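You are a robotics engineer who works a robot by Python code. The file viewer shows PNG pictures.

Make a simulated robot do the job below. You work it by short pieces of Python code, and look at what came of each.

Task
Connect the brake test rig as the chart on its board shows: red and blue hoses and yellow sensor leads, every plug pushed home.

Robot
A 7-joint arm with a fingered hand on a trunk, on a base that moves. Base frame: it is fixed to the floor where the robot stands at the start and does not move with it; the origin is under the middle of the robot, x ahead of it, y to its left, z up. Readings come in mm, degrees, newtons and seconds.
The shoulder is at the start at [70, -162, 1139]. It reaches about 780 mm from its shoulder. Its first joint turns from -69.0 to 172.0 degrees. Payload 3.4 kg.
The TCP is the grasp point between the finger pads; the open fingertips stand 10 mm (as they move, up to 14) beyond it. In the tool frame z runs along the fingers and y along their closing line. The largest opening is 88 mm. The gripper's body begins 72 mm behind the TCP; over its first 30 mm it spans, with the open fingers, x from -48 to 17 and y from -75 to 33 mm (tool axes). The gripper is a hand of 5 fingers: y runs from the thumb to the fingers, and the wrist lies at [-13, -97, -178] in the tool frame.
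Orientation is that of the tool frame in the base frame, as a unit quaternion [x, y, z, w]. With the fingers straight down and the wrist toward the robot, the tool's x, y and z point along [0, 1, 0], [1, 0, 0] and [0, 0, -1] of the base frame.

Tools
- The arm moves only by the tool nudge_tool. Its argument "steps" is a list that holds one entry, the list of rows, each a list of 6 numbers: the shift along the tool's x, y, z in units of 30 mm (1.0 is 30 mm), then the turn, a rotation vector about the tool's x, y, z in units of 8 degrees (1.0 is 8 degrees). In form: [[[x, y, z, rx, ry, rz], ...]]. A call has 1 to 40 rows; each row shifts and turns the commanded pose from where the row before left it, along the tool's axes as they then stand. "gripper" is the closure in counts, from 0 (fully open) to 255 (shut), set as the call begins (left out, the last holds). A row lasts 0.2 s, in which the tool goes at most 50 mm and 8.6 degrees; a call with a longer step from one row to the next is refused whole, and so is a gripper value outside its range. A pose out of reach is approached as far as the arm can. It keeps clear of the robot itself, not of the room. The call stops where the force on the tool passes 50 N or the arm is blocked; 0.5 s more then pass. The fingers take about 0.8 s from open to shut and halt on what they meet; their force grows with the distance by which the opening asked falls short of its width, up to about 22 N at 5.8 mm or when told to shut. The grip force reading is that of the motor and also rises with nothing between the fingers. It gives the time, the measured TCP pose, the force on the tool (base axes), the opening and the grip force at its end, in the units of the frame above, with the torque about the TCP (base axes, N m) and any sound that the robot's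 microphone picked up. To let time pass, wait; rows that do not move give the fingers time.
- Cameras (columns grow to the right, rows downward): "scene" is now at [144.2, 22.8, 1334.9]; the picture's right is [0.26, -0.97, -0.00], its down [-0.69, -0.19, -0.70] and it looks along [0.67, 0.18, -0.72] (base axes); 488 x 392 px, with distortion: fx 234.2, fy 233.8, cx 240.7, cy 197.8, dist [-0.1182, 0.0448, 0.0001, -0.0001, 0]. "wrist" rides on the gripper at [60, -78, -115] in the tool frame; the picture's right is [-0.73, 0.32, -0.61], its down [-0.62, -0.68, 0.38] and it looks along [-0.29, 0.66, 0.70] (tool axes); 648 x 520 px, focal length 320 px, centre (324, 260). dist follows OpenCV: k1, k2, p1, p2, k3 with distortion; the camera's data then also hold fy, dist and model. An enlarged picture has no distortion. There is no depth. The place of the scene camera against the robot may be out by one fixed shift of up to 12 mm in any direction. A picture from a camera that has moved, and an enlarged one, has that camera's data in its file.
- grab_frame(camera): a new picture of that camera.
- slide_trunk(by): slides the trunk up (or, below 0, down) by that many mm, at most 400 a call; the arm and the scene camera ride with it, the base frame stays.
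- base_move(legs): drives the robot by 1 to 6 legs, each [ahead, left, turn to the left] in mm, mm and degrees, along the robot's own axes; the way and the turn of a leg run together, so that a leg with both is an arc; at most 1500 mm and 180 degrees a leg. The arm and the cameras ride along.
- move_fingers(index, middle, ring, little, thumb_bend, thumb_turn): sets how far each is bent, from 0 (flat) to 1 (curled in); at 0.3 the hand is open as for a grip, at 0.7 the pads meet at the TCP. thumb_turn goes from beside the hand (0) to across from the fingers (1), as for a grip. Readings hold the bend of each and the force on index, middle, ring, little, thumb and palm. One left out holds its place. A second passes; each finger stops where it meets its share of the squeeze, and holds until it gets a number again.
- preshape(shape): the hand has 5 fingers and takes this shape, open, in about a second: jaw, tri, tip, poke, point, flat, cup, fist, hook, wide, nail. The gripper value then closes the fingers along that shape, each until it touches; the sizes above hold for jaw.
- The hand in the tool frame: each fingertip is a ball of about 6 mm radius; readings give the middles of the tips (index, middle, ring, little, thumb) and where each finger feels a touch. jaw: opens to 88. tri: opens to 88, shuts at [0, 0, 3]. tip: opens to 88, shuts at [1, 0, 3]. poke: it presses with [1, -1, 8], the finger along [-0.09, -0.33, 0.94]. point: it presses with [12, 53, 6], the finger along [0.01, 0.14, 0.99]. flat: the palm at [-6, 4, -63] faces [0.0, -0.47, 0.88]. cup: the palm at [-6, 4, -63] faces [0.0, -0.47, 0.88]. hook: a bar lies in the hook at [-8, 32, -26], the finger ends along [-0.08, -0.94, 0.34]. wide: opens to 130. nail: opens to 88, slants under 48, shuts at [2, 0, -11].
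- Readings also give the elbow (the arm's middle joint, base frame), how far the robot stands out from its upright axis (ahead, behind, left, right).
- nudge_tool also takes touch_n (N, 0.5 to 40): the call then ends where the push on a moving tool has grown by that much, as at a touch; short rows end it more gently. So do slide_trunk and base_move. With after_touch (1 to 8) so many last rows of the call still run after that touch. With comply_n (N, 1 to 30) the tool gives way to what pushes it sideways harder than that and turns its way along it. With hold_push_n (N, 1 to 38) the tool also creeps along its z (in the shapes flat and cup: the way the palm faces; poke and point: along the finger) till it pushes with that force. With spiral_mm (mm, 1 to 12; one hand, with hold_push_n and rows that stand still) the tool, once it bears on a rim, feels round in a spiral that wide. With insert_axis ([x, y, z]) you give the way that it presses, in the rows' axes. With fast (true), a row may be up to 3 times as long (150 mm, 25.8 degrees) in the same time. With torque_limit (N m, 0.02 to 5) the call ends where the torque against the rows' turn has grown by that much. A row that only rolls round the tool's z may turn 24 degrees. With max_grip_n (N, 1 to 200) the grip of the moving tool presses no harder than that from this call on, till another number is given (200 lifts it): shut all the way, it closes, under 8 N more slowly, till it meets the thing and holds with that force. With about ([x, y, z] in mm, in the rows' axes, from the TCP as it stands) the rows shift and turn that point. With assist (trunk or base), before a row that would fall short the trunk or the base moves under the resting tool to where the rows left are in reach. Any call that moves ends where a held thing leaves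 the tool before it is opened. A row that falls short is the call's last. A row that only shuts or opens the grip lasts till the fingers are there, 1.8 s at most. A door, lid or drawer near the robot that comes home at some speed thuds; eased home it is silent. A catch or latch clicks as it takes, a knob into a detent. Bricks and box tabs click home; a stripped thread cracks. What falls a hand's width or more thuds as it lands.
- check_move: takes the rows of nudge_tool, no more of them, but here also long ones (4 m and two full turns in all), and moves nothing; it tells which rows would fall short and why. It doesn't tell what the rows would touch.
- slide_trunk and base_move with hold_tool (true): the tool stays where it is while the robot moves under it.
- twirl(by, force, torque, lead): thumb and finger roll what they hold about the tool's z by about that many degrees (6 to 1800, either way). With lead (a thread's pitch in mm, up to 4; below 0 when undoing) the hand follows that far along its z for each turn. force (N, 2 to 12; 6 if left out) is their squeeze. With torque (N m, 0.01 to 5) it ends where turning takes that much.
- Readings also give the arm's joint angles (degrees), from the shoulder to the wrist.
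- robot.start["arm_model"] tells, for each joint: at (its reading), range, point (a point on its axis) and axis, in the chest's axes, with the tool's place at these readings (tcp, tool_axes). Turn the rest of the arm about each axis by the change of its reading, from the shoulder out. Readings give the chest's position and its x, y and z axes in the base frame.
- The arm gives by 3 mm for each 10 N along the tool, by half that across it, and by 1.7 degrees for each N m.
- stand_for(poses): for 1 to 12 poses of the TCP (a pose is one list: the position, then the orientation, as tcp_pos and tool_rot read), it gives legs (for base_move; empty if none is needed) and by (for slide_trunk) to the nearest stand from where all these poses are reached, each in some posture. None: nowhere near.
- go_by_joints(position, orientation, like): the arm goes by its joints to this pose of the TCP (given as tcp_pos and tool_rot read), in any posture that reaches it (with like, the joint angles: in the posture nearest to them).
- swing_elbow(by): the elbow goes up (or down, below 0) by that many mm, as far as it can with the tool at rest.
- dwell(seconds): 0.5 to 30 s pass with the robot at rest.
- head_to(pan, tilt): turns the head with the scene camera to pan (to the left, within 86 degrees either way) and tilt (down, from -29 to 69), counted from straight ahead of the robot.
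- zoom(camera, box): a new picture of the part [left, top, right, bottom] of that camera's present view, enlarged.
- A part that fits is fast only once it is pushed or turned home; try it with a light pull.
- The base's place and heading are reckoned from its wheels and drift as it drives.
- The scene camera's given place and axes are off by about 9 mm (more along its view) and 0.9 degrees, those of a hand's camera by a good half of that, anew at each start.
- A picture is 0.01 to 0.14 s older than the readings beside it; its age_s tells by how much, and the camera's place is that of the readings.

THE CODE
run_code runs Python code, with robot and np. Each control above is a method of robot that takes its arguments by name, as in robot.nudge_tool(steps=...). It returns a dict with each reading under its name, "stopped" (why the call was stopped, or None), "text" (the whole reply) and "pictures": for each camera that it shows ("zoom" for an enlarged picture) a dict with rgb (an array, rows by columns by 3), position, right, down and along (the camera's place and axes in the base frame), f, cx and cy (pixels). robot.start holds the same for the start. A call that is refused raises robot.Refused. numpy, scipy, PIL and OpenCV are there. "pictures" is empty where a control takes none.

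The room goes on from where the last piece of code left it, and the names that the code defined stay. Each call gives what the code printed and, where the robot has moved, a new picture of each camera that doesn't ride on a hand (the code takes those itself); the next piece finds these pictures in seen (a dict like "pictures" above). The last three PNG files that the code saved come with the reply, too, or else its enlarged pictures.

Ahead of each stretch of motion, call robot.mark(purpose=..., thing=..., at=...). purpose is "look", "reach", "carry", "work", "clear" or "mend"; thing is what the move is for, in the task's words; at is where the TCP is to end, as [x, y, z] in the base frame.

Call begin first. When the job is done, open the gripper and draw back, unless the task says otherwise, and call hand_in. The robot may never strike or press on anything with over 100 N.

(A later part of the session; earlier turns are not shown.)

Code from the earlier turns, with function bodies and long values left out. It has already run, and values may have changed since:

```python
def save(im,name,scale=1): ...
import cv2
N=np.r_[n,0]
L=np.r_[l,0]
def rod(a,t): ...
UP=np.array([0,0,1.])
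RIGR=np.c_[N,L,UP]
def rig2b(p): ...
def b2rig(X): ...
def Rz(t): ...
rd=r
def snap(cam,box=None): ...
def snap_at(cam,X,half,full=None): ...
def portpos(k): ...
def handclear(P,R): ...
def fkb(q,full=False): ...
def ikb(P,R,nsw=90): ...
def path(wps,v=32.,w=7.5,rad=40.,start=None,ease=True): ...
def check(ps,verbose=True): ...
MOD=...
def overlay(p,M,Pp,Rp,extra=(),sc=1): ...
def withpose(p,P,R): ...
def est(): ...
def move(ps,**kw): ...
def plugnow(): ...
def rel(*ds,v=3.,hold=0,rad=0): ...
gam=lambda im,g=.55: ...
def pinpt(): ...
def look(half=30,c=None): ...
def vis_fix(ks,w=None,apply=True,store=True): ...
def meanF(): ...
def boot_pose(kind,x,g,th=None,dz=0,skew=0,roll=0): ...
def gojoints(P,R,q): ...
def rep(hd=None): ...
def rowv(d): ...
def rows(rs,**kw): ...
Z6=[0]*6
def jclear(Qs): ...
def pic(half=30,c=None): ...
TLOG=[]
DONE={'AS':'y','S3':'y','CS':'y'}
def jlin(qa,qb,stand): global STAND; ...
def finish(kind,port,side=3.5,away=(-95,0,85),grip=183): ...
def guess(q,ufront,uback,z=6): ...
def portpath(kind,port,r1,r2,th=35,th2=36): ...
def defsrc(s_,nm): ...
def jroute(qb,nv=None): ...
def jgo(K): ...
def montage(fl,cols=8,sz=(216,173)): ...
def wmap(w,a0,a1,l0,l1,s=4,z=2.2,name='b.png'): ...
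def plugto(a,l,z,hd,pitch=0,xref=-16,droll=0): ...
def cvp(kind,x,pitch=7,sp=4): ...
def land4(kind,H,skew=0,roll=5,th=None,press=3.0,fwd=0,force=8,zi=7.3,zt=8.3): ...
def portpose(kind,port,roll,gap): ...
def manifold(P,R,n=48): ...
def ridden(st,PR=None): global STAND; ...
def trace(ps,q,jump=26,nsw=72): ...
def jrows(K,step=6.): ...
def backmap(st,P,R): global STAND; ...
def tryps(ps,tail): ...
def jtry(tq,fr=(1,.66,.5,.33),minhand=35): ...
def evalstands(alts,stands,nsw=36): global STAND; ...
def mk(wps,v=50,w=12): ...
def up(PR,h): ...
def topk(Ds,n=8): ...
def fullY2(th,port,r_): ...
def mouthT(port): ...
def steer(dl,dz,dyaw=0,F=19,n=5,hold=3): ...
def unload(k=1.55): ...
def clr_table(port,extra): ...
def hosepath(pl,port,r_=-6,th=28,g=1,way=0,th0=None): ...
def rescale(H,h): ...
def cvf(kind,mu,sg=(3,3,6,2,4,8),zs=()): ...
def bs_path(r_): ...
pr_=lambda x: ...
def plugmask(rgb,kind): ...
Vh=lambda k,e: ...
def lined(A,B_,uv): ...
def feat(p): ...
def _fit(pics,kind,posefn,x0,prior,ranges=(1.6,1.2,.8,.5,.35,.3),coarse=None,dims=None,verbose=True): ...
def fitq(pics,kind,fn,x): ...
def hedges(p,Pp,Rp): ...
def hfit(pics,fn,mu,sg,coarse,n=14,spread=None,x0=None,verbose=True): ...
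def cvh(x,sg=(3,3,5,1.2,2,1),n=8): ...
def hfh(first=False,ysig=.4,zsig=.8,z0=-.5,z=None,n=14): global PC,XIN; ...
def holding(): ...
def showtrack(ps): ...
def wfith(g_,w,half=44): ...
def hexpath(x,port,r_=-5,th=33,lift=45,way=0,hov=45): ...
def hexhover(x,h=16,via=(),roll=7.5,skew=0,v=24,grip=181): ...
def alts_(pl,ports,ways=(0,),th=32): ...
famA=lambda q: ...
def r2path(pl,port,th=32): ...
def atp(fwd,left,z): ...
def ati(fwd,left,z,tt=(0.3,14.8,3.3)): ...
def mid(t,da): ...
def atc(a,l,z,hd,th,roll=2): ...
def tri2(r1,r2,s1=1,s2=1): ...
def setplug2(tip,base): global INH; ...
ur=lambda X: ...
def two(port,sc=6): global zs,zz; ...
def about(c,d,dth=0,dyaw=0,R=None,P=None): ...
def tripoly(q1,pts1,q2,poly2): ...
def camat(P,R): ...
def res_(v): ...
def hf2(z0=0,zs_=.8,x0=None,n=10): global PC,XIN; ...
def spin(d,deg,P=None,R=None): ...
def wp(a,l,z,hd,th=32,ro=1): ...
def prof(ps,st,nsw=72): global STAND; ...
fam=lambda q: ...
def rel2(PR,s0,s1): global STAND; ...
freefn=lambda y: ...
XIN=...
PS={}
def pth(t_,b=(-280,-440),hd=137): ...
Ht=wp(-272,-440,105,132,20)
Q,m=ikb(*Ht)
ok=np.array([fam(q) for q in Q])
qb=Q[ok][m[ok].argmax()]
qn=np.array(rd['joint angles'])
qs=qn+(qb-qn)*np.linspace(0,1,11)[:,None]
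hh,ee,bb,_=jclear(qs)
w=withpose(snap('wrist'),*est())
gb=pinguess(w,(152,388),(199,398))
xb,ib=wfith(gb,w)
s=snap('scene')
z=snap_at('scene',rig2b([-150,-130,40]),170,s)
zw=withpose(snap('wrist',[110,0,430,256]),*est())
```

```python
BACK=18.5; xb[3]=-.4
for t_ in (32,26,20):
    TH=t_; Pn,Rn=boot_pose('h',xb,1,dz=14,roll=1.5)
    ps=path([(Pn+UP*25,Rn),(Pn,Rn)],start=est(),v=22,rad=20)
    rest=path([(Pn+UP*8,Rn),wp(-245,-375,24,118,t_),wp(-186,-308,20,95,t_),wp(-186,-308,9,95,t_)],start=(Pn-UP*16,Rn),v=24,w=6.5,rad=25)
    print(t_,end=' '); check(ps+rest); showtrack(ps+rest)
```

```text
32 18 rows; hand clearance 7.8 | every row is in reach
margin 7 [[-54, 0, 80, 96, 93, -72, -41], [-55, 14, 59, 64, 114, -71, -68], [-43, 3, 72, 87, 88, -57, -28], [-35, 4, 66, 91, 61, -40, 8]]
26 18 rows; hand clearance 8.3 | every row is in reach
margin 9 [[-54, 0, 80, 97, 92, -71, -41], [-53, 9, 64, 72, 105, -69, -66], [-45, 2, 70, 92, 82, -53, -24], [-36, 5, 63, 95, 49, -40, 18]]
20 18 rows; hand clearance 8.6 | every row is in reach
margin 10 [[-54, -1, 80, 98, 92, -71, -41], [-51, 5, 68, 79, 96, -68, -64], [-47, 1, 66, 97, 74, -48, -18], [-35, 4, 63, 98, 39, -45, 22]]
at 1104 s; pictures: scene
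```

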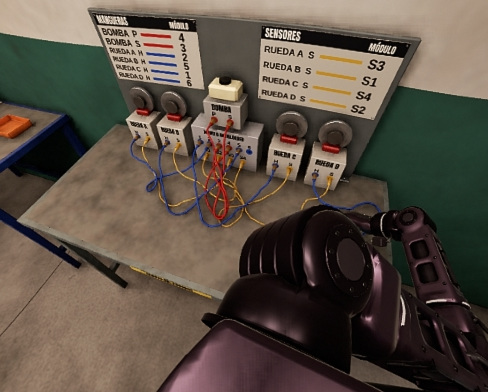

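```python
TH=32; Pn,Rn=boot_pose('h',xb,1,dz=14,roll=1.5)
robot.mark(purpose='reach',thing='free plug of the blue hose from D H',at=(Pn-UP*14).tolist())
ps=path([(Pn+UP*25,Rn),(Pn,Rn)],start=est(),v=22,rad=20)
move(ps,gripper=190); H=cvh(xb,sg=(3,3,5,.6,2,1))
```

```text
meas-plan [-0.6  0.7 -0.3] 0.15 t 1106.1 tcp(rig) [-292.4 -444.3   22.3] F(rig) [ 1.2 -0.5  0. ] w 22.9 gf 0.0 ff [0.0, 0.0, 0.0, 0.0, 0.0, 0.0] q [-56, 12, 62, 69, 111, -73, -64]
   78.4 [-309.6 -434.2  146.7   -0.3   -0.4   -0.1]
boot - pinch (along,left,up) [  0.67  -0.09 -13.67] yaw 0.2
at 1106 s; pictures: scene, a.png
```

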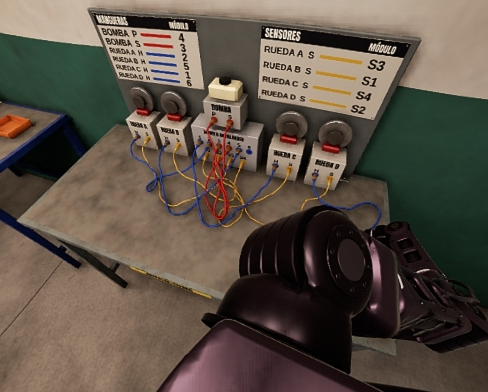

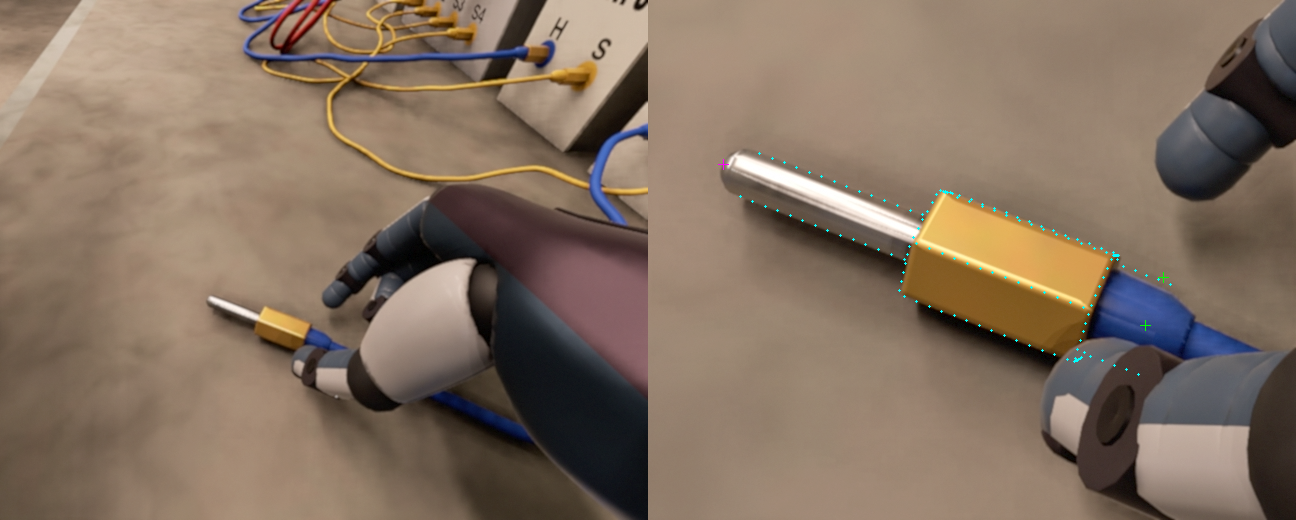

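```python
if land4('h',H,roll=1.5,press=3.2,force=10,zi=6.6,zt=7.6):
    rows([Z6]*4,gripper=255,max_grip_n=10); rep(H['hd'])
    if rd['finger forces'][4]>2:
        robot.mark(purpose='carry',thing='blue hose plug toward port 6',at=rig2b([-186,-308,12]).tolist())
        F=meanF()[2]; rows([rowv((0,0,F/2.6)),rowv((0,0,4)),rowv((0,0,6)),rowv((0,0,5))],max_grip_n=14); rep(H['hd'])
        im=hfh(first=True); w=snap('wrist'); save(np.hstack([gam(w['rgb'],.8),im]),'a.png')
```

```text
6 rows; hand clearance 7.6 | every row is in reach
meas-plan [-0.2  0.9  3. ] 0.39 t 1107.6 tcp(rig) [-293.2 -444.1    9.6] F(rig) [-0.7  0.7  8.5] w 23.6 gf 0.0 ff [7.3, 0.0, 0.0, 0.0, 0.8, 0.0] q [-54, 13, 61, 66, 111, -73, -67]
   mean F(rig) [-0.2  1.1  7.5]
   > touch: [[-4.6, 17.1, 9.0], -, -, -, [-3.9, -20.0, 9.8]]
  tip 0 [ 0.5 17.2  2.9] z 7.8 touch(along,left,up) [-1.1  0.3 -7.9] f 7.3
  tip 4 [ -0.2 -18.2   1.2] z 9.67 touch(along,left,up) [ 1.4  2.  -9.2] f 0.8
t 1109.0 tcp(rig) [-290.7 -443.2   10.1] F(rig) [1.  2.1 6.6] w 2.6 gf 10.1 ff [12.7, 0.0, 0.0, 0.0, 7.2, 0.1] q [-54, 13, 61, 66, 111, -73, -67]
   mean F(rig) [0.8 2.4 8.8]
   > touch: [[-1.3, 7.5, 7.2], -, -, -, [-0.7, -4.9, 3.8]]
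  tip 0 [0.6 9.4 3.8] z 7.62 touch(along,left,up) [ 0.2  2.  -3.8] f 12.7
  tip 4 [-0.1 -8.9  2.7] z 8.58 touch(along,left,up) [ 0.  -4.  -1.3] f 7.2
t 1110.2 tcp(rig) [-291.9 -445.9   25.9] F(rig) [ 0.1 -0.7  0. ] w 0.6 gf 5.9 ff [6.2, 0.0, 0.0, 0.0, 6.6, 0.1] q [-56, 12, 62, 70, 111, -72, -64]
   > touch: [[0.6, 3.7, 5.6], -, -, -, [-0.2, -5.2, 3.6]]
  tip 0 [1.7 8.6 4.1] z 23.900000000000002 touch(along,left,up) [-0.1  5.  -1.7] f 6.2
  tip 4 [-0.9 -9.1  2.7] z 24.240000000000002 touch(along,left,up) [ 1.  -3.9 -0.5] f 6.6
   80.7 [ 0.1  0.1 -0.7  4.6  0.  -3.5]
   79.8 [-0.   0.  -0.7  6.1 -2.3 -3.1]
   77.8 [ 0.1  0.1 -0.6  3.5  1.7 -3.7]
plug axis [-0.874  0.486 -0.004] centre [-310.7 -436.3   21.7] in tool [15.6 -2.  14.6]
  PC [ 0.26 -0.42  4.24]
at 1110 s; pictures: scene, a.png
```

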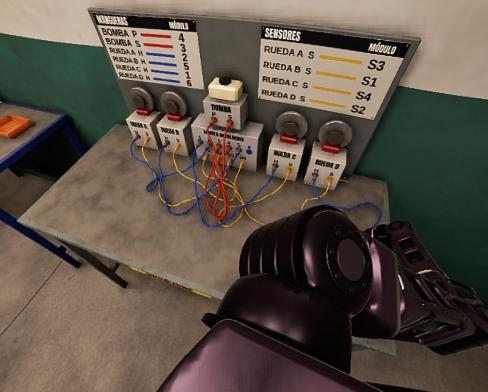

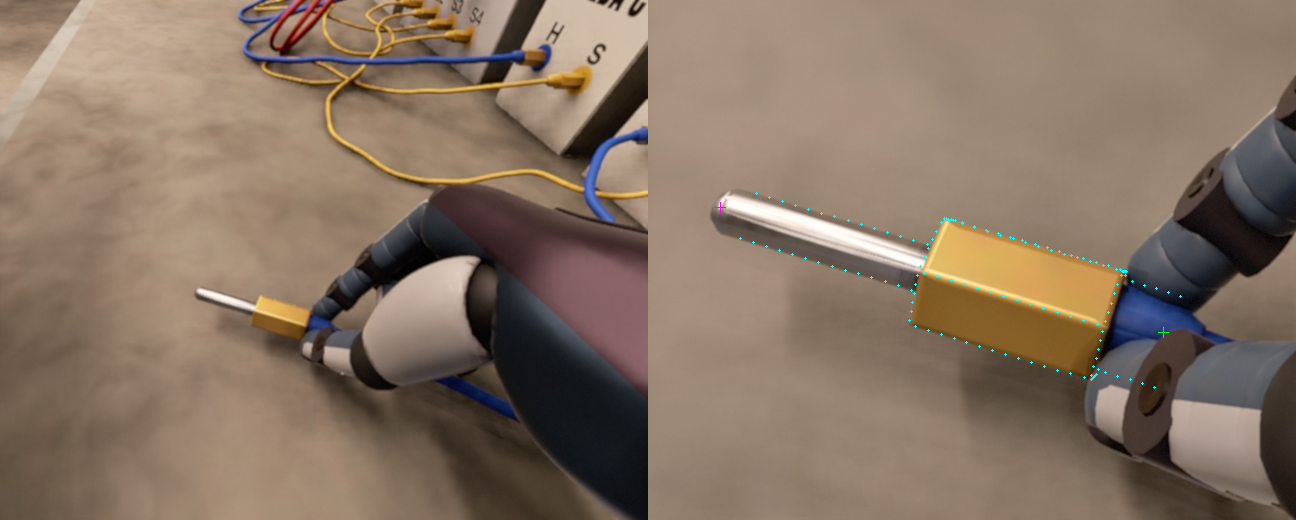

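```python
ps=path([plugto(-250,-378,22,124,0,xref=-18.5),plugto(-186,-309,21,98,2,xref=-18.5)],start=est(),v=20,w=6,rad=30); showtrack(ps)
if check(ps):
    r=move(ps); rep(98)
    w=withpose(snap('wrist'),*est()); vis_fix(['6'],w,store=False,apply=False)
    im=hfh(); save(np.hstack([gam(w['rgb'],.8),im]),'a.png')
    wmap(w,-250,-120,-390,-230,s=6,z=3,name='b.png')
```

```text
margin 10 [[-56, 12, 62, 72, 112, -70, -61], [-44, 3, 73, 84, 92, -62, -35], [-39, 3, 68, 94, 70, -46, -2], [-38, 4, 64, 97, 54, -41, 19]]
12 rows; hand clearance 25.4 | every row is in reach
meas-plan [-0.4  1.3  0.1] 0.4 t 1113.0 tcp(rig) [-185.2 -309.8   25. ] F(rig) [-0.  -0.5 -0.7] w 0.6 gf 6.0 ff [6.0, 0.0, 0.1, 0.0, 6.5, 0.1] q [-45, 8, 56, 97, 54, -33, 28]
   > touch: [[1.3, 4.2, 4.5], -, -, -, [-0.2, -5.5, 3.3]]
  tip 0 [1.7 8.6 4.1] z 22.37 touch(along,left,up) [ 0.2  4.4 -0.4] f 6.0
  tip 4 [-0.9 -9.1  2.7] z 22.82 touch(along,left,up) [ 0.6 -3.7 -0.3] f 6.5
  no hole
   84.3 [ 0.3  0.2 -1.6  6.2 -2.7 -4.7]
   78.1 [ 0.3  0.2 -1.6  5.3 -1.1 -5. ]
   75.5 [ 0.3  0.3 -1.4  3.9  1.4 -5.2]
plug axis [-0.169  0.985  0.017] centre [-189.7 -289.3   20. ] in tool [15.9 -2.6 14.5]
  PC [ 0.41 -0.38  3.93]
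at 1113 s; pictures: scene, a.png, b.png
```

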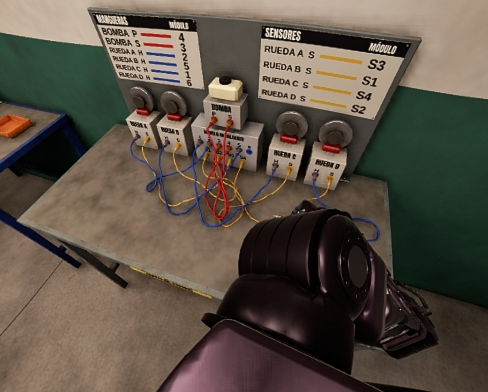

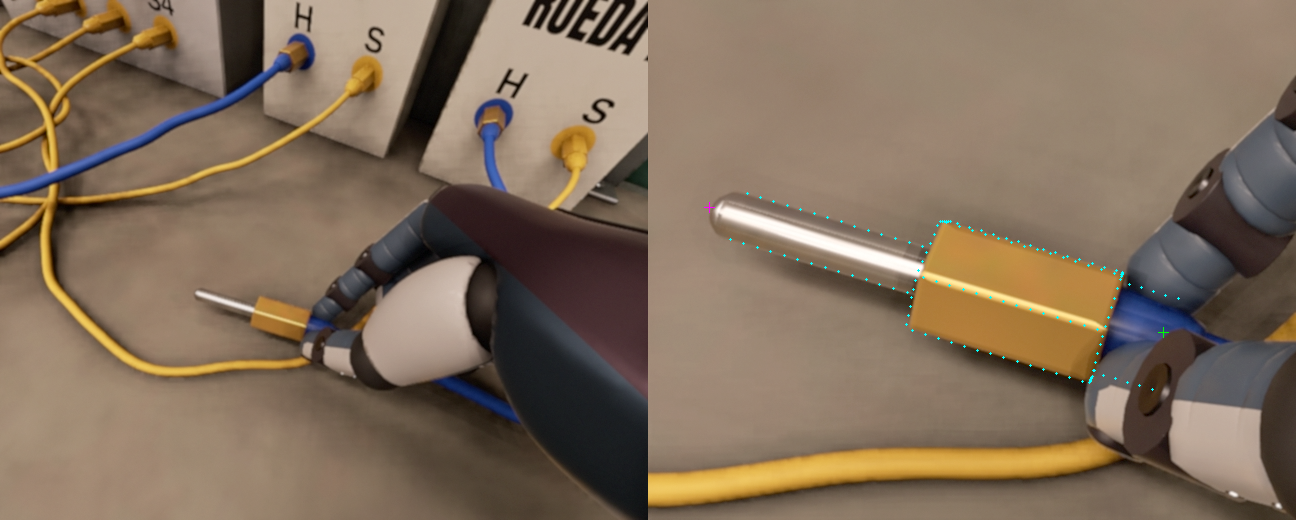

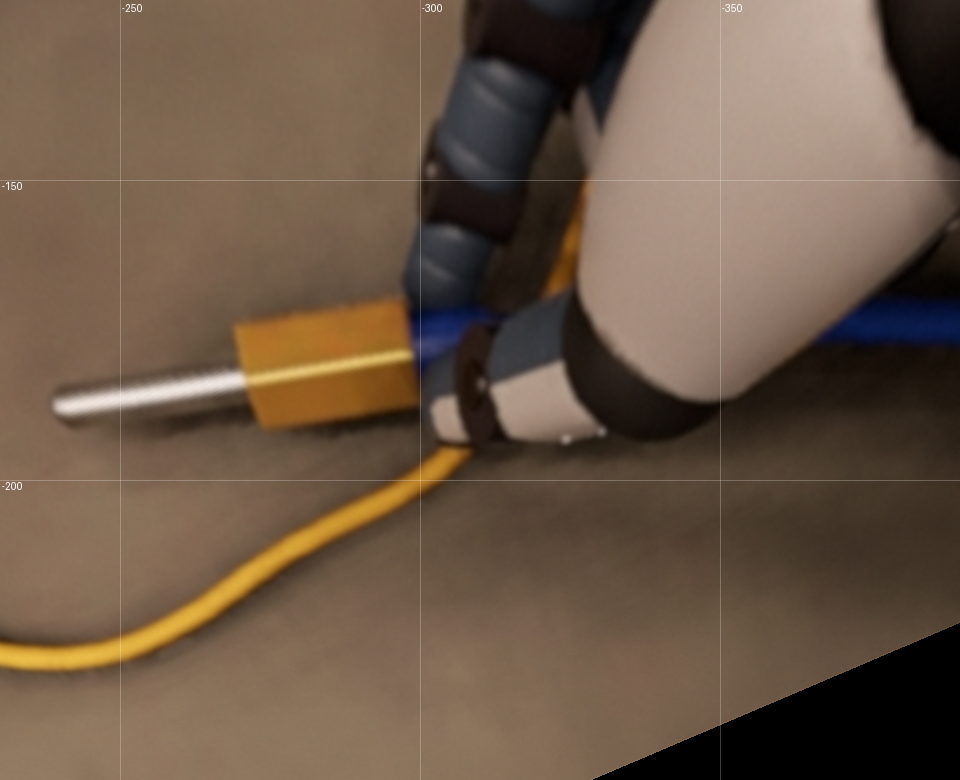

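```python
Pp,Rp=plugnow(); Bn=b2rig(Pp-Rp[:,0]*18.5); d=np.array([-185.,-313.3,10.0])-Bn; print(Bn.round(1),d.round(1))
move(rel((d[0],d[1],-2),(d[0],d[1],d[2]),v=4,hold=1)); rep(98)
Pp,Rp=plugnow(); y0=np.r_[b2rig(Pp)[:2],8.3,99.7,5,XIN[5]]
rows([Z6]*3,gripper=214); print(rd['fingertips'][0],rd['fingertips'][4])
w,z1=look(42,Pp+Rp[:,0]*5); out=[]
for r0 in (-20,-5,10):
    for p0_ in (0,6):
        y0[4:]=p0_,r0; y=hfit([z1],freefn,y0,[3,3,1.,6,4,20],(2,2,0,6,0,0),n=4,spread=[.5,.5,.4,1.5,1.5,4],verbose=False); out.append((fitq([z1],'h',freefn,y),y))
out.sort(key=lambda t:-t[0])
for sc_,y in out[:4]: print(round(sc_,1),y.round(1))
y1=out[0][1]; Pp,Rp=freefn(y1); B=Pp-Rp[:,0]*18.5; print('boot',b2rig(B).round(1),'boot-pinch',((B-pinpt())@RIGR@Rz(np.radians(y1[3]))).round(1))
save(np.hstack([gam(w['rgb'],.8),gam(overlay(z1,MOD['h'],Pp,Rp,extra=[pinpt()]),.7)]),'a.png')
```

```text
[-186.6 -307.5   19.7] [ 1.6 -5.8 -9.7]
meas-plan [ 2.1  0.1 -0. ] 0.04 t 1114.1 tcp(rig) [-181.8 -315.4   14. ] F(rig) [-0.4  0.7 -0.5] w 0.6 gf 6.4 ff [6.1, 0.0, 0.0, 0.0, 6.3, 0.1] q [-45, 9, 55, 94, 56, -31, 25]
   > touch: [[1.4, 4.1, 5.0], -, -, -, [0.1, -5.4, 3.4]]
  tip 0 [1.7 8.6 4.1] z 12.66 touch(along,left,up) [ 0.5  4.5 -0.8] f 6.1
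  tip 4 [-0.9 -9.1  2.7] z 13.120000000000001 touch(along,left,up) [ 0.9 -3.8 -0.2] f 6.3
t 1115.9 tcp(rig) [-181.9 -315.8   14.2] F(rig) [ 1.  -0.5  0.5] w 13.8 gf 0.2 ff [0.0, 0.0, 0.0, 0.0, 0.0, 0.0] q [-45, 9, 55, 94, 56, -31, 25]
   mean F(rig) [ 0.   0.2 -0.1]
[-0.6, 13.6, 3.7] [0.2, -13.9, 2.7]
83.9 [-183.  -294.9    8.3   84.7    1.6  -11.5]
83.9 [-183.  -294.9    8.3   84.7    1.6  -11.5]
83.4 [-183.1 -294.9    8.4   84.6    1.9  -11.5]
82.4 [-183.2 -295.     8.5   84.3    2.4  -11.4]
boot [-184.7 -313.3    8.8] boot-pinch [ 1.2  2.4 -3.3]
at 1116 s; pictures: scene, a.png
```

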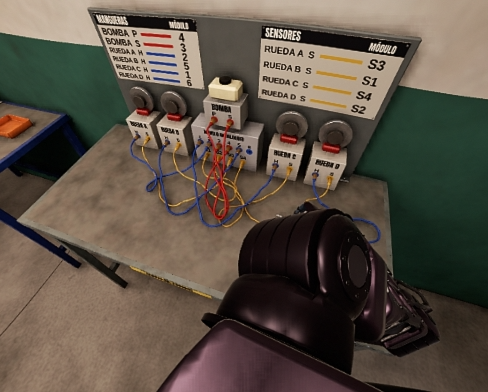

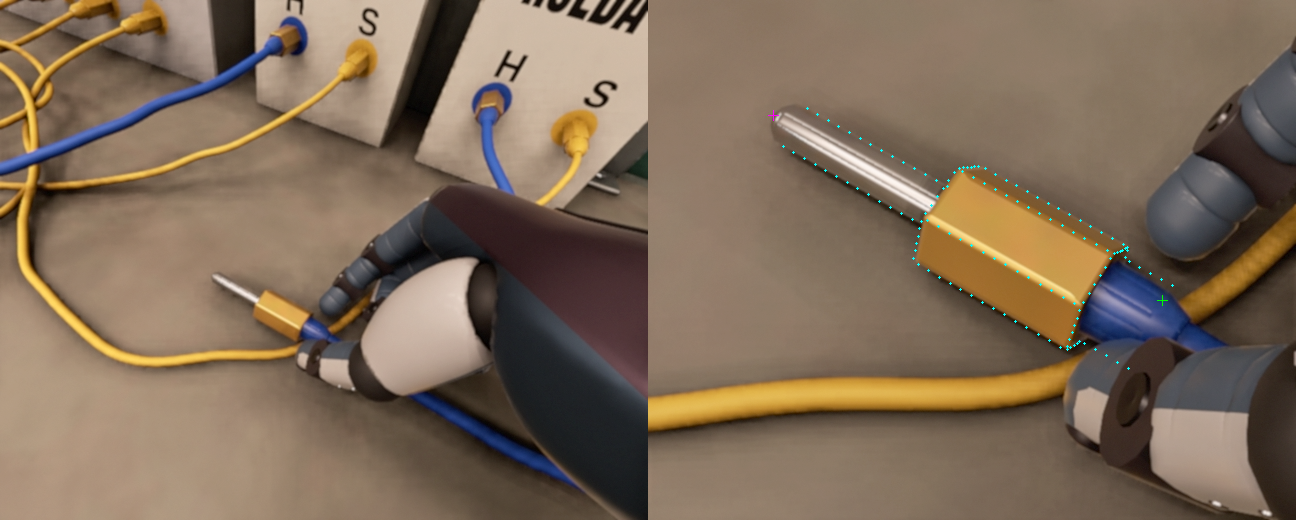

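```python
P,R=est(); c=pinpt(); hv=RIGR@Rz(np.radians(y1[3]))[:,0]; lv=np.cross(UP,hv)
D=rod(R[:,1],np.radians(5)); 
if (D@R)[:,2]@hv<R[:,2]@hv: D=D.T
Ct=B-hv*.8-UP*.7; Rn=D@R; Pn=Ct+D@(P-c); print(np.degrees(np.arccos(-Rn[:,2]@UP)))
move(path([(Pn,Rn)],start=(P,R),v=3,w=3,ease=False)+[(Pn,Rn)]); rep(85)
rows([Z6]*4,gripper=255,max_grip_n=14); rep(85)
save(pic(28,pinpt()),'a.png')
```

```text
35.05558815795502
meas-plan [-1.3 -0.4 -0.6] 0.44 t 1116.8 tcp(rig) [-186.  -315.4   10.2] F(rig) [0.2 0.2 0.2] w 13.7 gf 0.1 ff [0.0, 0.0, 0.0, 0.0, 0.0, 0.1] q [-47, 10, 52, 91, 70, -25, 17]
  tip 0 [-0.6 13.6  3.7] z 7.54 touch(along,left,up) None f 0.0
  tip 4 [  0.2 -13.9   2.7] z 9.57 touch(along,left,up) None f 0.0
t 1118.6 tcp(rig) [-185.8 -315.3   10.2] F(rig) [-0.6 -0.2 -0.6] w 4.1 gf 14.4 ff [13.2, 0.0, 0.1, 0.1, 13.2, 0.0] q [-47, 10, 52, 91, 70, -25, 17]
   mean F(rig) [0.1 0.1 0. ]
   > touch: [[1.3, 5.1, 2.3], -, -, -, [-0.3, -4.1, 2.6]]
  tip 0 [1.6 7.5 2.9] z 9.34 touch(along,left,up) [-0.9  2.3  0.4] f 13.2
  tip 4 [-0.5 -7.7  3.3] z 8.22 touch(along,left,up) [ 0.3 -3.6  0.6] f 13.2
at 1119 s; pictures: scene, a.png
```

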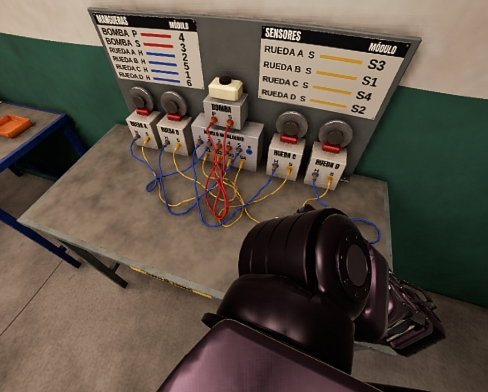

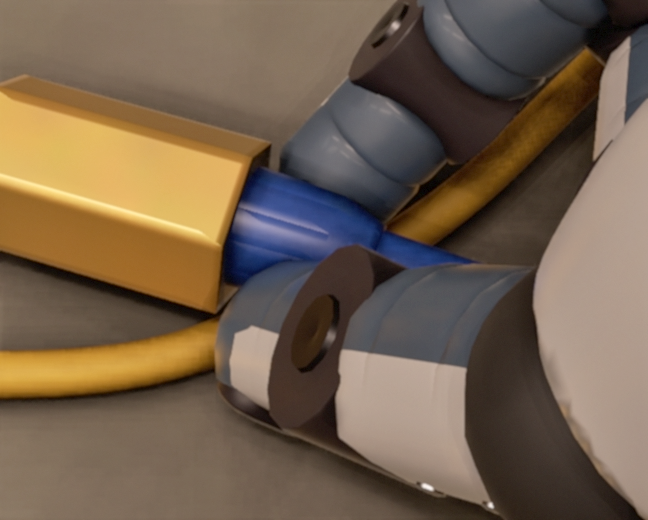

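```python
TH,BACK=35,19
robot.mark(purpose='carry',thing='blue hose plug to port 6',at=(portpos('6')-N*72).tolist())
rows([rowv((0,0,4)),rowv((0,2,8)),rowv((0,5,10)),rowv((0,4,6))]); rep(90)
TLOG.clear(); XIN=np.array([0,0,0,0,0,-10.]); im=hfh(z0=.5); w=snap('wrist'); save(np.hstack([gam(w['rgb'],.8),im]),'a.png')
for yaw in (2,-8):
  for pit in (0,6):
    for ro in (6,12,18):
        Pn,Rn=aimtip('6',13,yaw,pit,ro); cam=b2rig(Pn+Rn@np.array([60,-78,-115.]))
        print(yaw,pit,ro,'th',np.degrees(np.arctan2(Rn[:,2]@N,-Rn[:,2]@UP)).round(),'hy',np.degrees(np.arctan2(Rn[:,1]@N,-Rn[:,1]@L)).round(),'clear',[round(handclear(Pn+N*d,Rn)) for d in (0,23,43)],'cam',cam.round())
```

```text
t 1119.8 tcp(rig) [-186.  -304.9   39. ] F(rig) [ 0.3 -0.5 -0.4] w 4.1 gf 14.0 ff [13.3, 0.1, 0.0, 0.0, 13.2, 0.0] q [-47, 8, 56, 98, 61, -30, 26]
   > touch: [[1.3, 5.4, 3.2], -, -, -, [0.7, -3.5, 3.5]]
  tip 0 [1.6 7.5 2.9] z 37.76 touch(along,left,up) [-0.2  2.1 -0.4] f 13.3
  tip 4 [-0.5 -7.7  3.3] z 36.64 touch(along,left,up) [ 1.3 -4.1  0.4] f 13.2
   80.6 [  0.4   0.1   0.2   2.4   0.6 -16.7]
   78.0 [  0.5   0.2   0.3   1.5   2.1 -16.8]
plug axis [-0.1    0.995 -0.01 ] centre [-188.4 -283.    36.4] in tool [16.8 -0.1 14.4]
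  PC [0.86 0.81 3.27]
2 0 6 th 36.0 hy -0.0 clear [27, 12, 11] cam [-94. -37. 236.]
2 0 12 th 36.0 hy -0.0 clear [31, 17, 15] cam [-93. -52. 242.]
2 0 18 th 36.0 hy -1.0 clear [32, 19, 18] cam [-93. -68. 247.]
2 6 6 th 29.0 hy -1.0 clear [21, 17, 13] cam [-79. -38. 244.]
2 6 12 th 30.0 hy -1.0 clear [28, 21, 12] cam [-79. -54. 250.]
2 6 18 th 30.0 hy -1.0 clear [35, 24, 12] cam [-78. -70. 254.]
-8 0 6 th 36.0 hy -10.0 clear [18, 4, 4] cam [-81. -24. 236.]
-8 0 12 th 37.0 hy -10.0 clear [23, 7, 6] cam [-84. -39. 242.]
-8 0 18 th 38.0 hy -11.0 clear [25, 9, 8] cam [-86. -54. 247.]
-8 6 6 th 30.0 hy -11.0 clear [18, 11, 1] cam [-68. -28. 244.]
-8 6 12 th 31.0 hy -11.0 clear [25, 13, 3] cam [-70. -43. 250.]
-8 6 18 th 32.0 hy -11.0 clear [27, 16, 6] cam [-72. -59. 254.]
at 1120 s; pictures: scene, a.png
```

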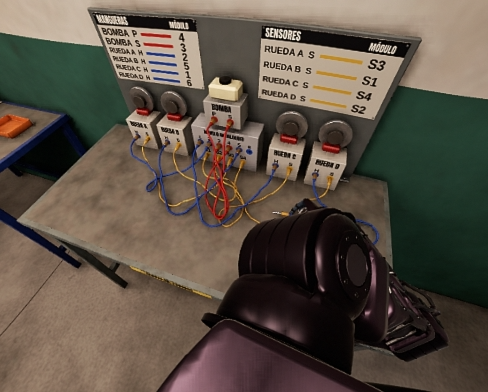

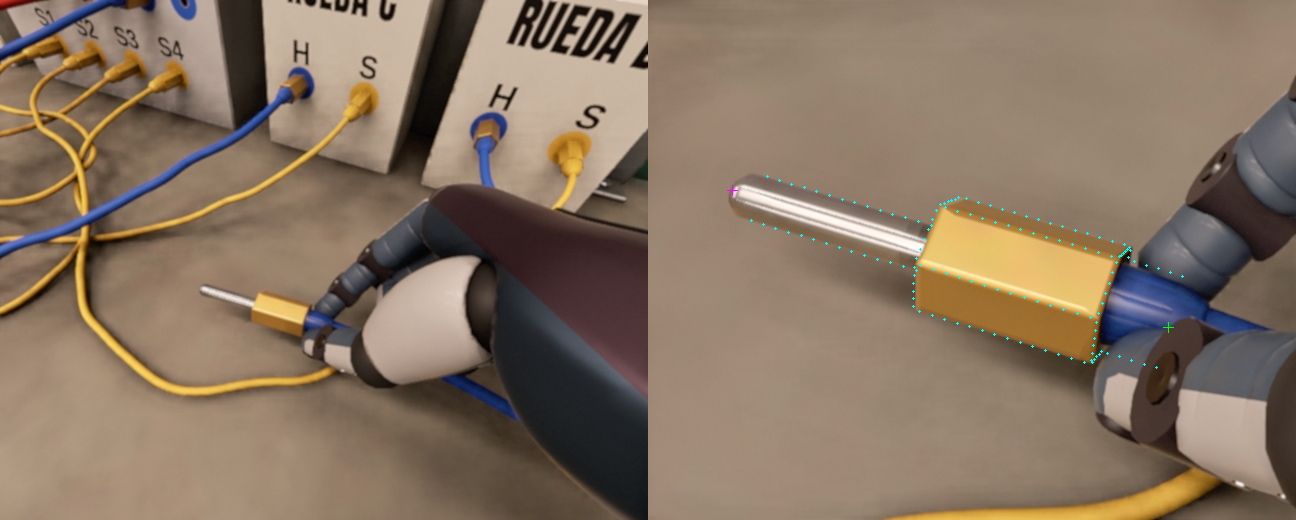

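```python
E_=aimtip('6',15,-1,1,13)
var={'a':[(-195,-235,72,72),(-185,-168,100,38),(-135,-115,104,8)],'b':[(-180,-240,76,70),(-160,-175,102,36),(-120,-118,104,8)],'c':[(-205,-225,66,74),(-205,-155,96,40),(-150,-112,104,8)]}
for k,v_ in var.items():
    PS[k]=path([plugto(*p,0,droll=d) for p,d in zip(v_,(3,7,10))]+[E_],start=est(),v=18,w=5.5,rad=35); print(k,end=' '); check(PS[k]+[(E_[0]+N*22,E_[1]),(E_[0]+N*46,E_[1])]); showtrack(PS[k]+[(E_[0]+N*22,E_[1]),(E_[0]+N*46,E_[1])])
```

```text
a 24 rows; hand clearance 13.6 | every row is in reach
margin 6 [[-28, -1, 75, 100, 54, -50, 13], [58, -3, 124, 120, -4, -55, -9], [78, 2, 123, 93, -105, -23, 103], [68, 23, 114, 50, -126, -48, 137]]
b 23 rows; hand clearance 13.6 | every row is in reach
margin 8 [[-38, 3, 65, 99, 56, -40, 23], [-18, 0, 58, 118, -4, -67, 83], [64, -3, 108, 95, -80, -37, 88], [68, 23, 114, 50, -126, -48, 137]]
c 25 rows; hand clearance 13.6 | every row is in reach
margin 5 [[-25, -1, 78, 100, 53, -53, 10], [61, -4, 129, 121, 0, -55, -16], [79, -1, 124, 97, -101, -21, 99], [68, 23, 114, 50, -126, -48, 137]]
at 1120 s; pictures: scene
```

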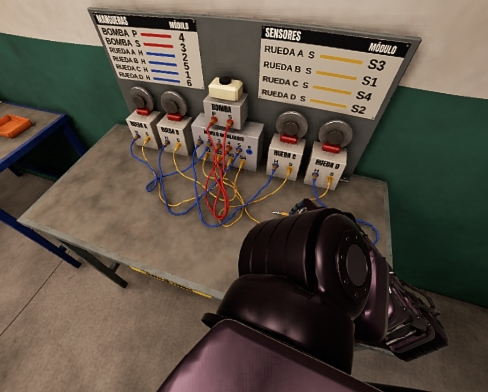

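```python
robot.mark(purpose='carry',thing='blue hose plug to port 6',at=E_[0].tolist())
r=move(PS['a']); rep()
if not r.get('stopped'): e=tipchk('6',['6'],z0=0,zsig=1.)
else: save(gam(snap('wrist')['rgb'],.8),'a.png')
```

```text
meas-plan [0.5 0.3 0. ] 0.19 t 1126.4 tcp(rig) [-77.5 -98.  101.4] F(rig) [-0.3 -0.2 -1.4] w 4.2 gf 13.7 ff [12.4, 0.0, 0.0, 0.0, 12.9, 0.1] q [46, 10, 76, 68, -77, -72, 125]
   > touch: [[0.6, 7.0, 2.4], -, -, -, [-0.6, -3.8, 2.9]]
  tip 0 [1.6 7.5 2.9] z 98.95 touch(along,left,up) [-1.1  0.6 -0. ] f 12.4
  tip 4 [-1.3 -7.4  1.6] z 101.75999999999999 touch(along,left,up) [ 1.1 -3.4 -1.5] f 12.9
  hole 6 off(l,z) [-2.68  0.98] r 3.68 43
  fix [-0.02  2.6  -0.92]
   85.4 [  0.9   0.1   0.1  10.4  -3.3 -18.7]
   81.1 [  1.    0.   -0.1   8.8  -0.7 -19.6]
   59.8 [  0.9  -0.   -0.1   6.4   3.2 -20.6]
plug axis [0.991 0.107 0.077] centre [-56.5 -94.7  99.6] in tool [17.  -2.4 13.1]
  PC [0.35 1.13 2.81]
tip-port [-15.36   9.91   4.66] yaw 6.2 nose-up 4.4
at 1126 s; pictures: scene, a.png
```

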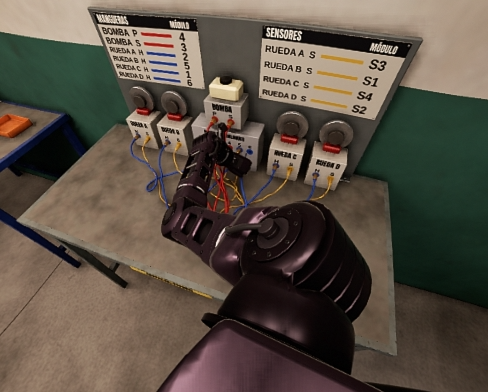

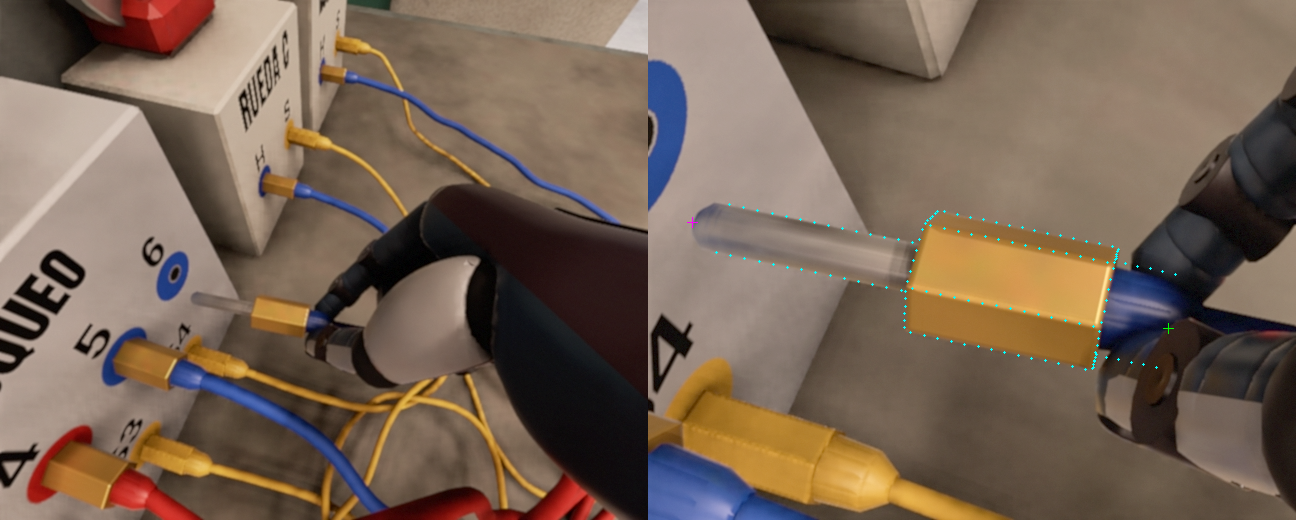

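```python
Pn,Rn=aimtip('6',4.5,2.5,-2,14)
ps=path([(Pn,Rn)],start=est(),v=5,w=3)
if check(ps+[(Pn+N*17,Rn),(Pn+N*36,Rn)]):
    move(ps); rep()
    w=withpose(snap('wrist'),*est()); vis_fix(['6'],w,store=False)
    w,im=hf2(z0=.2,zs_=.8); two('6'); save(im,'b.png')
```

```text
6 rows; hand clearance 10.4 | every row is in reach
meas-plan [-0.6 -2.5 -0.4] 0.15 t 1127.6 tcp(rig) [ -67.4 -104.1   97.2] F(rig) [ 0.   0.  -0.7] w 4.2 gf 14.1 ff [12.4, 0.0, 0.1, 0.1, 12.8, 0.0] q [52, 14, 84, 62, -84, -69, 127]
   > touch: [[1.0, 5.7, 3.3], -, -, -, [-0.9, -4.8, 3.5]]
  tip 0 [1.6 7.5 2.9] z 95.61999999999999 touch(along,left,up) [-0.   1.9 -0.2] f 12.4
  tip 4 [-1.3 -7.4  1.6] z 98.8 touch(along,left,up) [ 1.  -2.3 -2. ] f 12.8
  hole 6 off(l,z) [-0.76  0.19] r 3.69 45
  fix [ 0.01  0.73 -0.21]
   85.8 [  1.   -0.3   0.5  10.4  -3.2 -19. ]
   83.4 [  1.1  -0.3   0.3   9.1  -1.1 -19.7]
plug axis [0.998 0.045 0.033] centre [ -46.2 -102.    96.5] in tool [17.1 -2.6 12.9]
tip-port [-4.8 -0.  -0.2]
at 1128 s; pictures: scene, a.png, b.png
```

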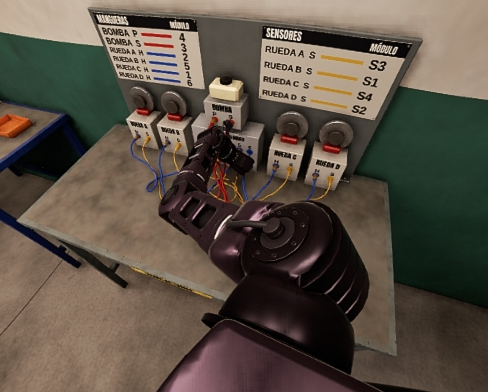

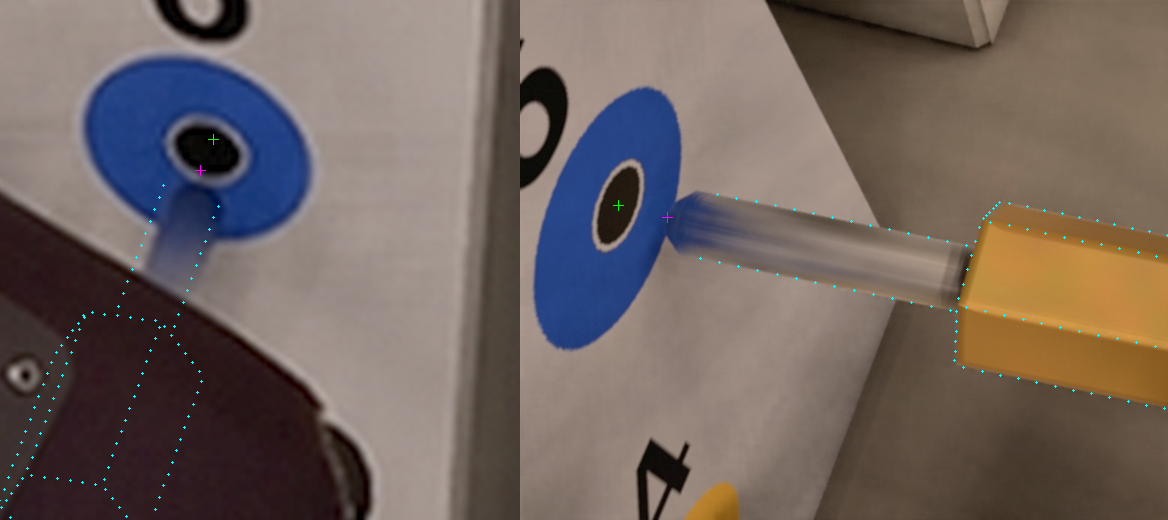

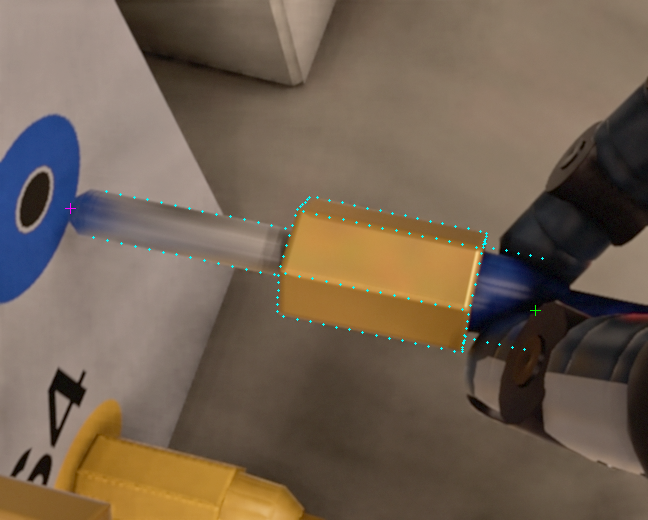

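```python
robot.mark(purpose='work',thing='blue hose plug into port 6',at=(portpos('6')-N*32).tolist())
ps=rel((2.8,.6,1.5),(8,.6,1.5),(12,1.7,1.7),(15,2.4,1.9),v=1.7); r=move(ps,touch_n=3.5); rep()
xs=np.array([9.8,0,0,-5,0,0.]); w=withpose(snap('wrist'),*est()); xs,im=sockfit('6',xs,n=10,sg=(6,3,3,30,.6,.6)); save(np.hstack([gam(w['rgb'],.8),im]),'a.png'); onaxis('6',0);
```

```text
meas-plan [-0.4 -2.7  1.3] 0.26 t 1129.8 tcp(rig) [ -53.  -102.9  101. ] F(rig) [-1.5  0.2 -0.3] w 4.2 gf 13.9 ff [13.0, 0.0, 0.1, 0.0, 12.7, 0.1] q [52, 17, 83, 57, -84, -70, 129]
   > touch: [[1.0, 6.2, 3.5], -, -, -, [-1.4, -4.4, 3.3]]
  tip 0 [1.6 7.5 2.9] z 98.02 touch(along,left,up) [-0.   1.5 -0.5] f 13.0
  tip 4 [-1.7 -7.1  1.8] z 100.73 touch(along,left,up) [ 0.7 -2.5 -1.7] f 12.7
   77.4 [ 9.8  1.3 -0.3 -5.4 -1.  -0. ]
   77.4 [ 9.8  1.3 -0.3 -5.4 -1.  -0. ]
   77.2 [ 9.8  1.3 -0.3 -5.5 -1.  -0.1]
boot [ -49.6 -102.3   97.8] boot-pinch [ 2.1 -1.2 -0.8]
pinch [ -51.8 -101.7   98.4] off axis [-1.6  0.3] theta 33.0 yaw -7.5
at 1130 s; pictures: scene, a.png
```

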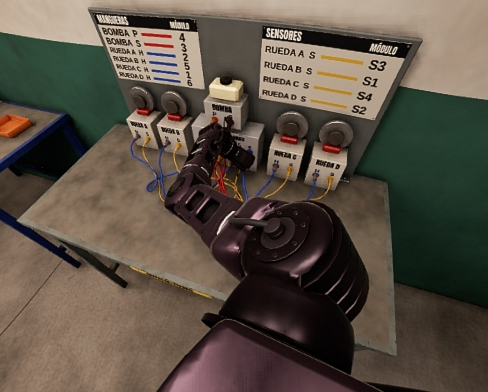

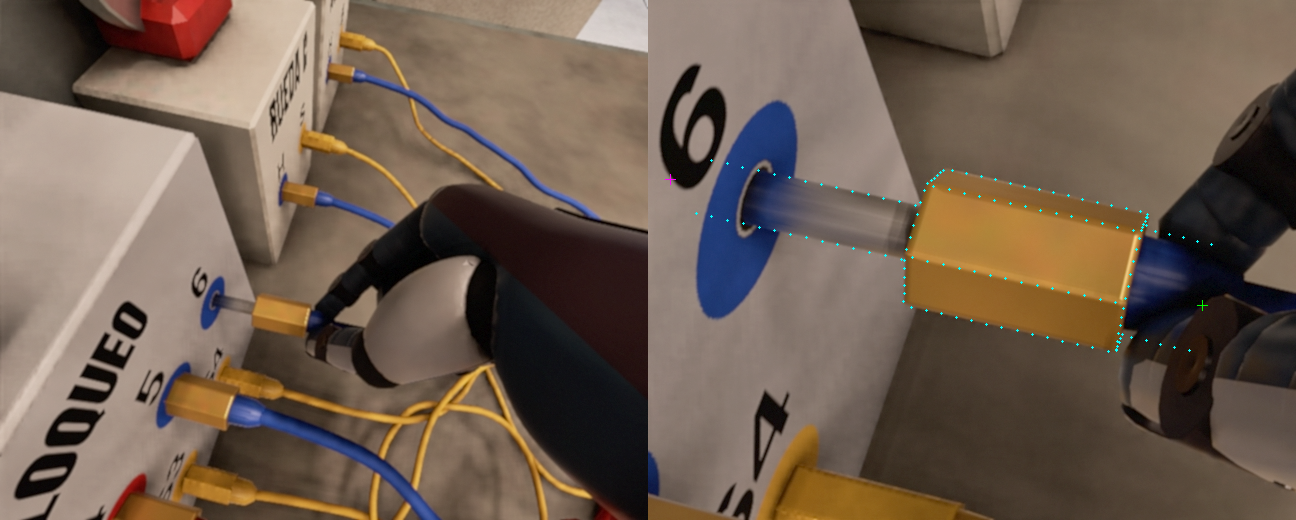

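```python
c=pinpt()
r=move(path([about(c,(1,1.1,0),0,1),about(c,(8,1.4,0),0,2.5)],start=est(),v=1.8,w=2,rad=0,ease=False),touch_n=7); rep(); print(mouthT('6'))
if min(rd['finger forces'][0],rd['finger forces'][4])>5 and not r.get('stopped'):
    h=home('6',F=16.5,it=5,dl0=1.4)
save(pic(30,portpos('6')-N*15),'a.png')
```

```text
meas-plan [-0.5  0.2  0.1] 0.44 t 1131.1 tcp(rig) [ -44.5 -100.5  100.8] F(rig) [-3.  -0.8 -0.8] w 4.2 gf 14.1 ff [14.2, 0.0, 0.0, 0.0, 12.4, 0.1] q [52, 19, 83, 55, -84, -69, 127]
   > touch: [[1.3, 7.2, 2.4], -, -, -, [-1.5, -3.9, 1.3]]
  tip 0 [1.6 7.5 2.9] z 98.1 touch(along,left,up) [-0.5  0.3  0.3] f 14.2
  tip 4 [-1.7 -7.1  1.8] z 100.82 touch(along,left,up) [-0.4 -3.2 -0.2] f 12.4
(array([-71., -44., -33.]), array([-73.,  -0., -70.]), array([-3.035, -0.798, -0.8  ]))
steer 1.8 -0.5
t 1132.9 tcp(rig) [-39.8 -99.7 101.9] F(rig) [-12.6  -3.3   0.5] w 4.4 gf 13.8 ff [17.1, 0.0, 0.0, 0.0, 13.2, 0.0] q [52, 21, 83, 50, -84, -69, 129]
   mean F(rig) [-11.6  -3.    0.8]
   > touch: [[1.1, 6.9, 3.8], -, -, -, [-3.1, -2.2, 1.9]]
  tip 0 [0.5 8.5 4.3] z 97.42999999999999 touch(along,left,up) [0.4 1.3 1.1] f 17.1
  tip 4 [-4.  -5.4  2.1] z 100.31 touch(along,left,up) [ 0.3 -3.3 -0.1] f 13.2
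steer -0.4 0.5
t 1134.9 tcp(rig) [-30.9 -99.2 102.5] F(rig) [-9.7 -1.9  0.6] w 4.4 gf 13.8 ff [16.4, 0.0, 0.0, 0.0, 12.8, 0.1] q [53, 23, 82, 47, -84, -69, 131]
   mean F(rig) [-9.7 -2.1 -0.4]
   > touch: [[1.3, 7.2, 3.8], -, -, -, [-3.1, -3.8, 2.2]]
   > heard: snap
  tip 0 [0.5 8.5 4.3] z 97.71 touch(along,left,up) [0.5 1.  1.1] f 16.4
  tip 4 [-4.  -5.4  2.1] z 100.61 touch(along,left,up) [ 0.7 -1.7 -0. ] f 12.8
True (array([-29.,   1.,  -6.]), array([-37.,  52., -80.]), array([-9.675, -2.127, -0.36 ]))
at 1135 s; pictures: scene, a.png
```

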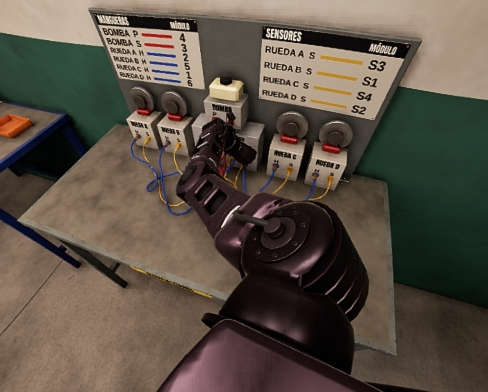

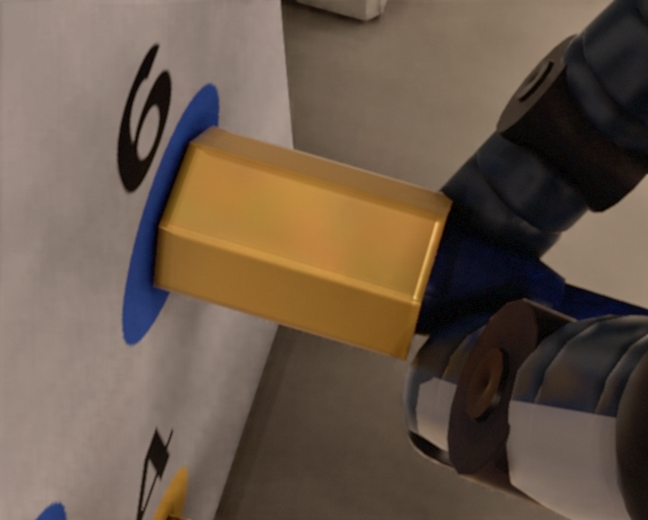

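```python
ok=finish('h','6',side=1.2,away=(-105,-65,85),grip=192); print(ok,len(DONE),sorted(DONE))
```

```text
t 1136.2 tcp(rig) [ -33.9 -101.   101.2] F(rig) [ 4.5 -1.1 -0.2] w 4.3 gf 14.3 ff [13.8, 0.0, 0.1, 0.0, 12.8, 0.0] q [52, 21, 82, 51, -84, -69, 129]
   mean F(rig) [ 3.8 -0.6 -0. ]
   > touch: [[1.4, 6.5, 4.4], -, -, -, [-0.3, -2.8, 2.0]]
PULL 3.8
10 rows; hand clearance 13.8 | every row is in reach
meas-plan [-2.9  1.5 -0.9] 0.14 t 1138.6 tcp(rig) [-141.9 -164.6  185.1] F(rig) [-0.1 -0.5 -0.3] w 22.4 gf 0.0 ff [0.0, 0.0, 0.1, 0.0, 0.1, 0.1] q [62, -2, 90, 105, -83, -66, 94]
True 20 ['1', '2', '3', '4', '5', '6', 'AH', 'AS', 'BH', 'BS', 'CH', 'CS', 'DH', 'DS', 'P', 'S', 'S1', 'S2', 'S3', 'S4']
at 1139 s; pictures: scene, a.png
```

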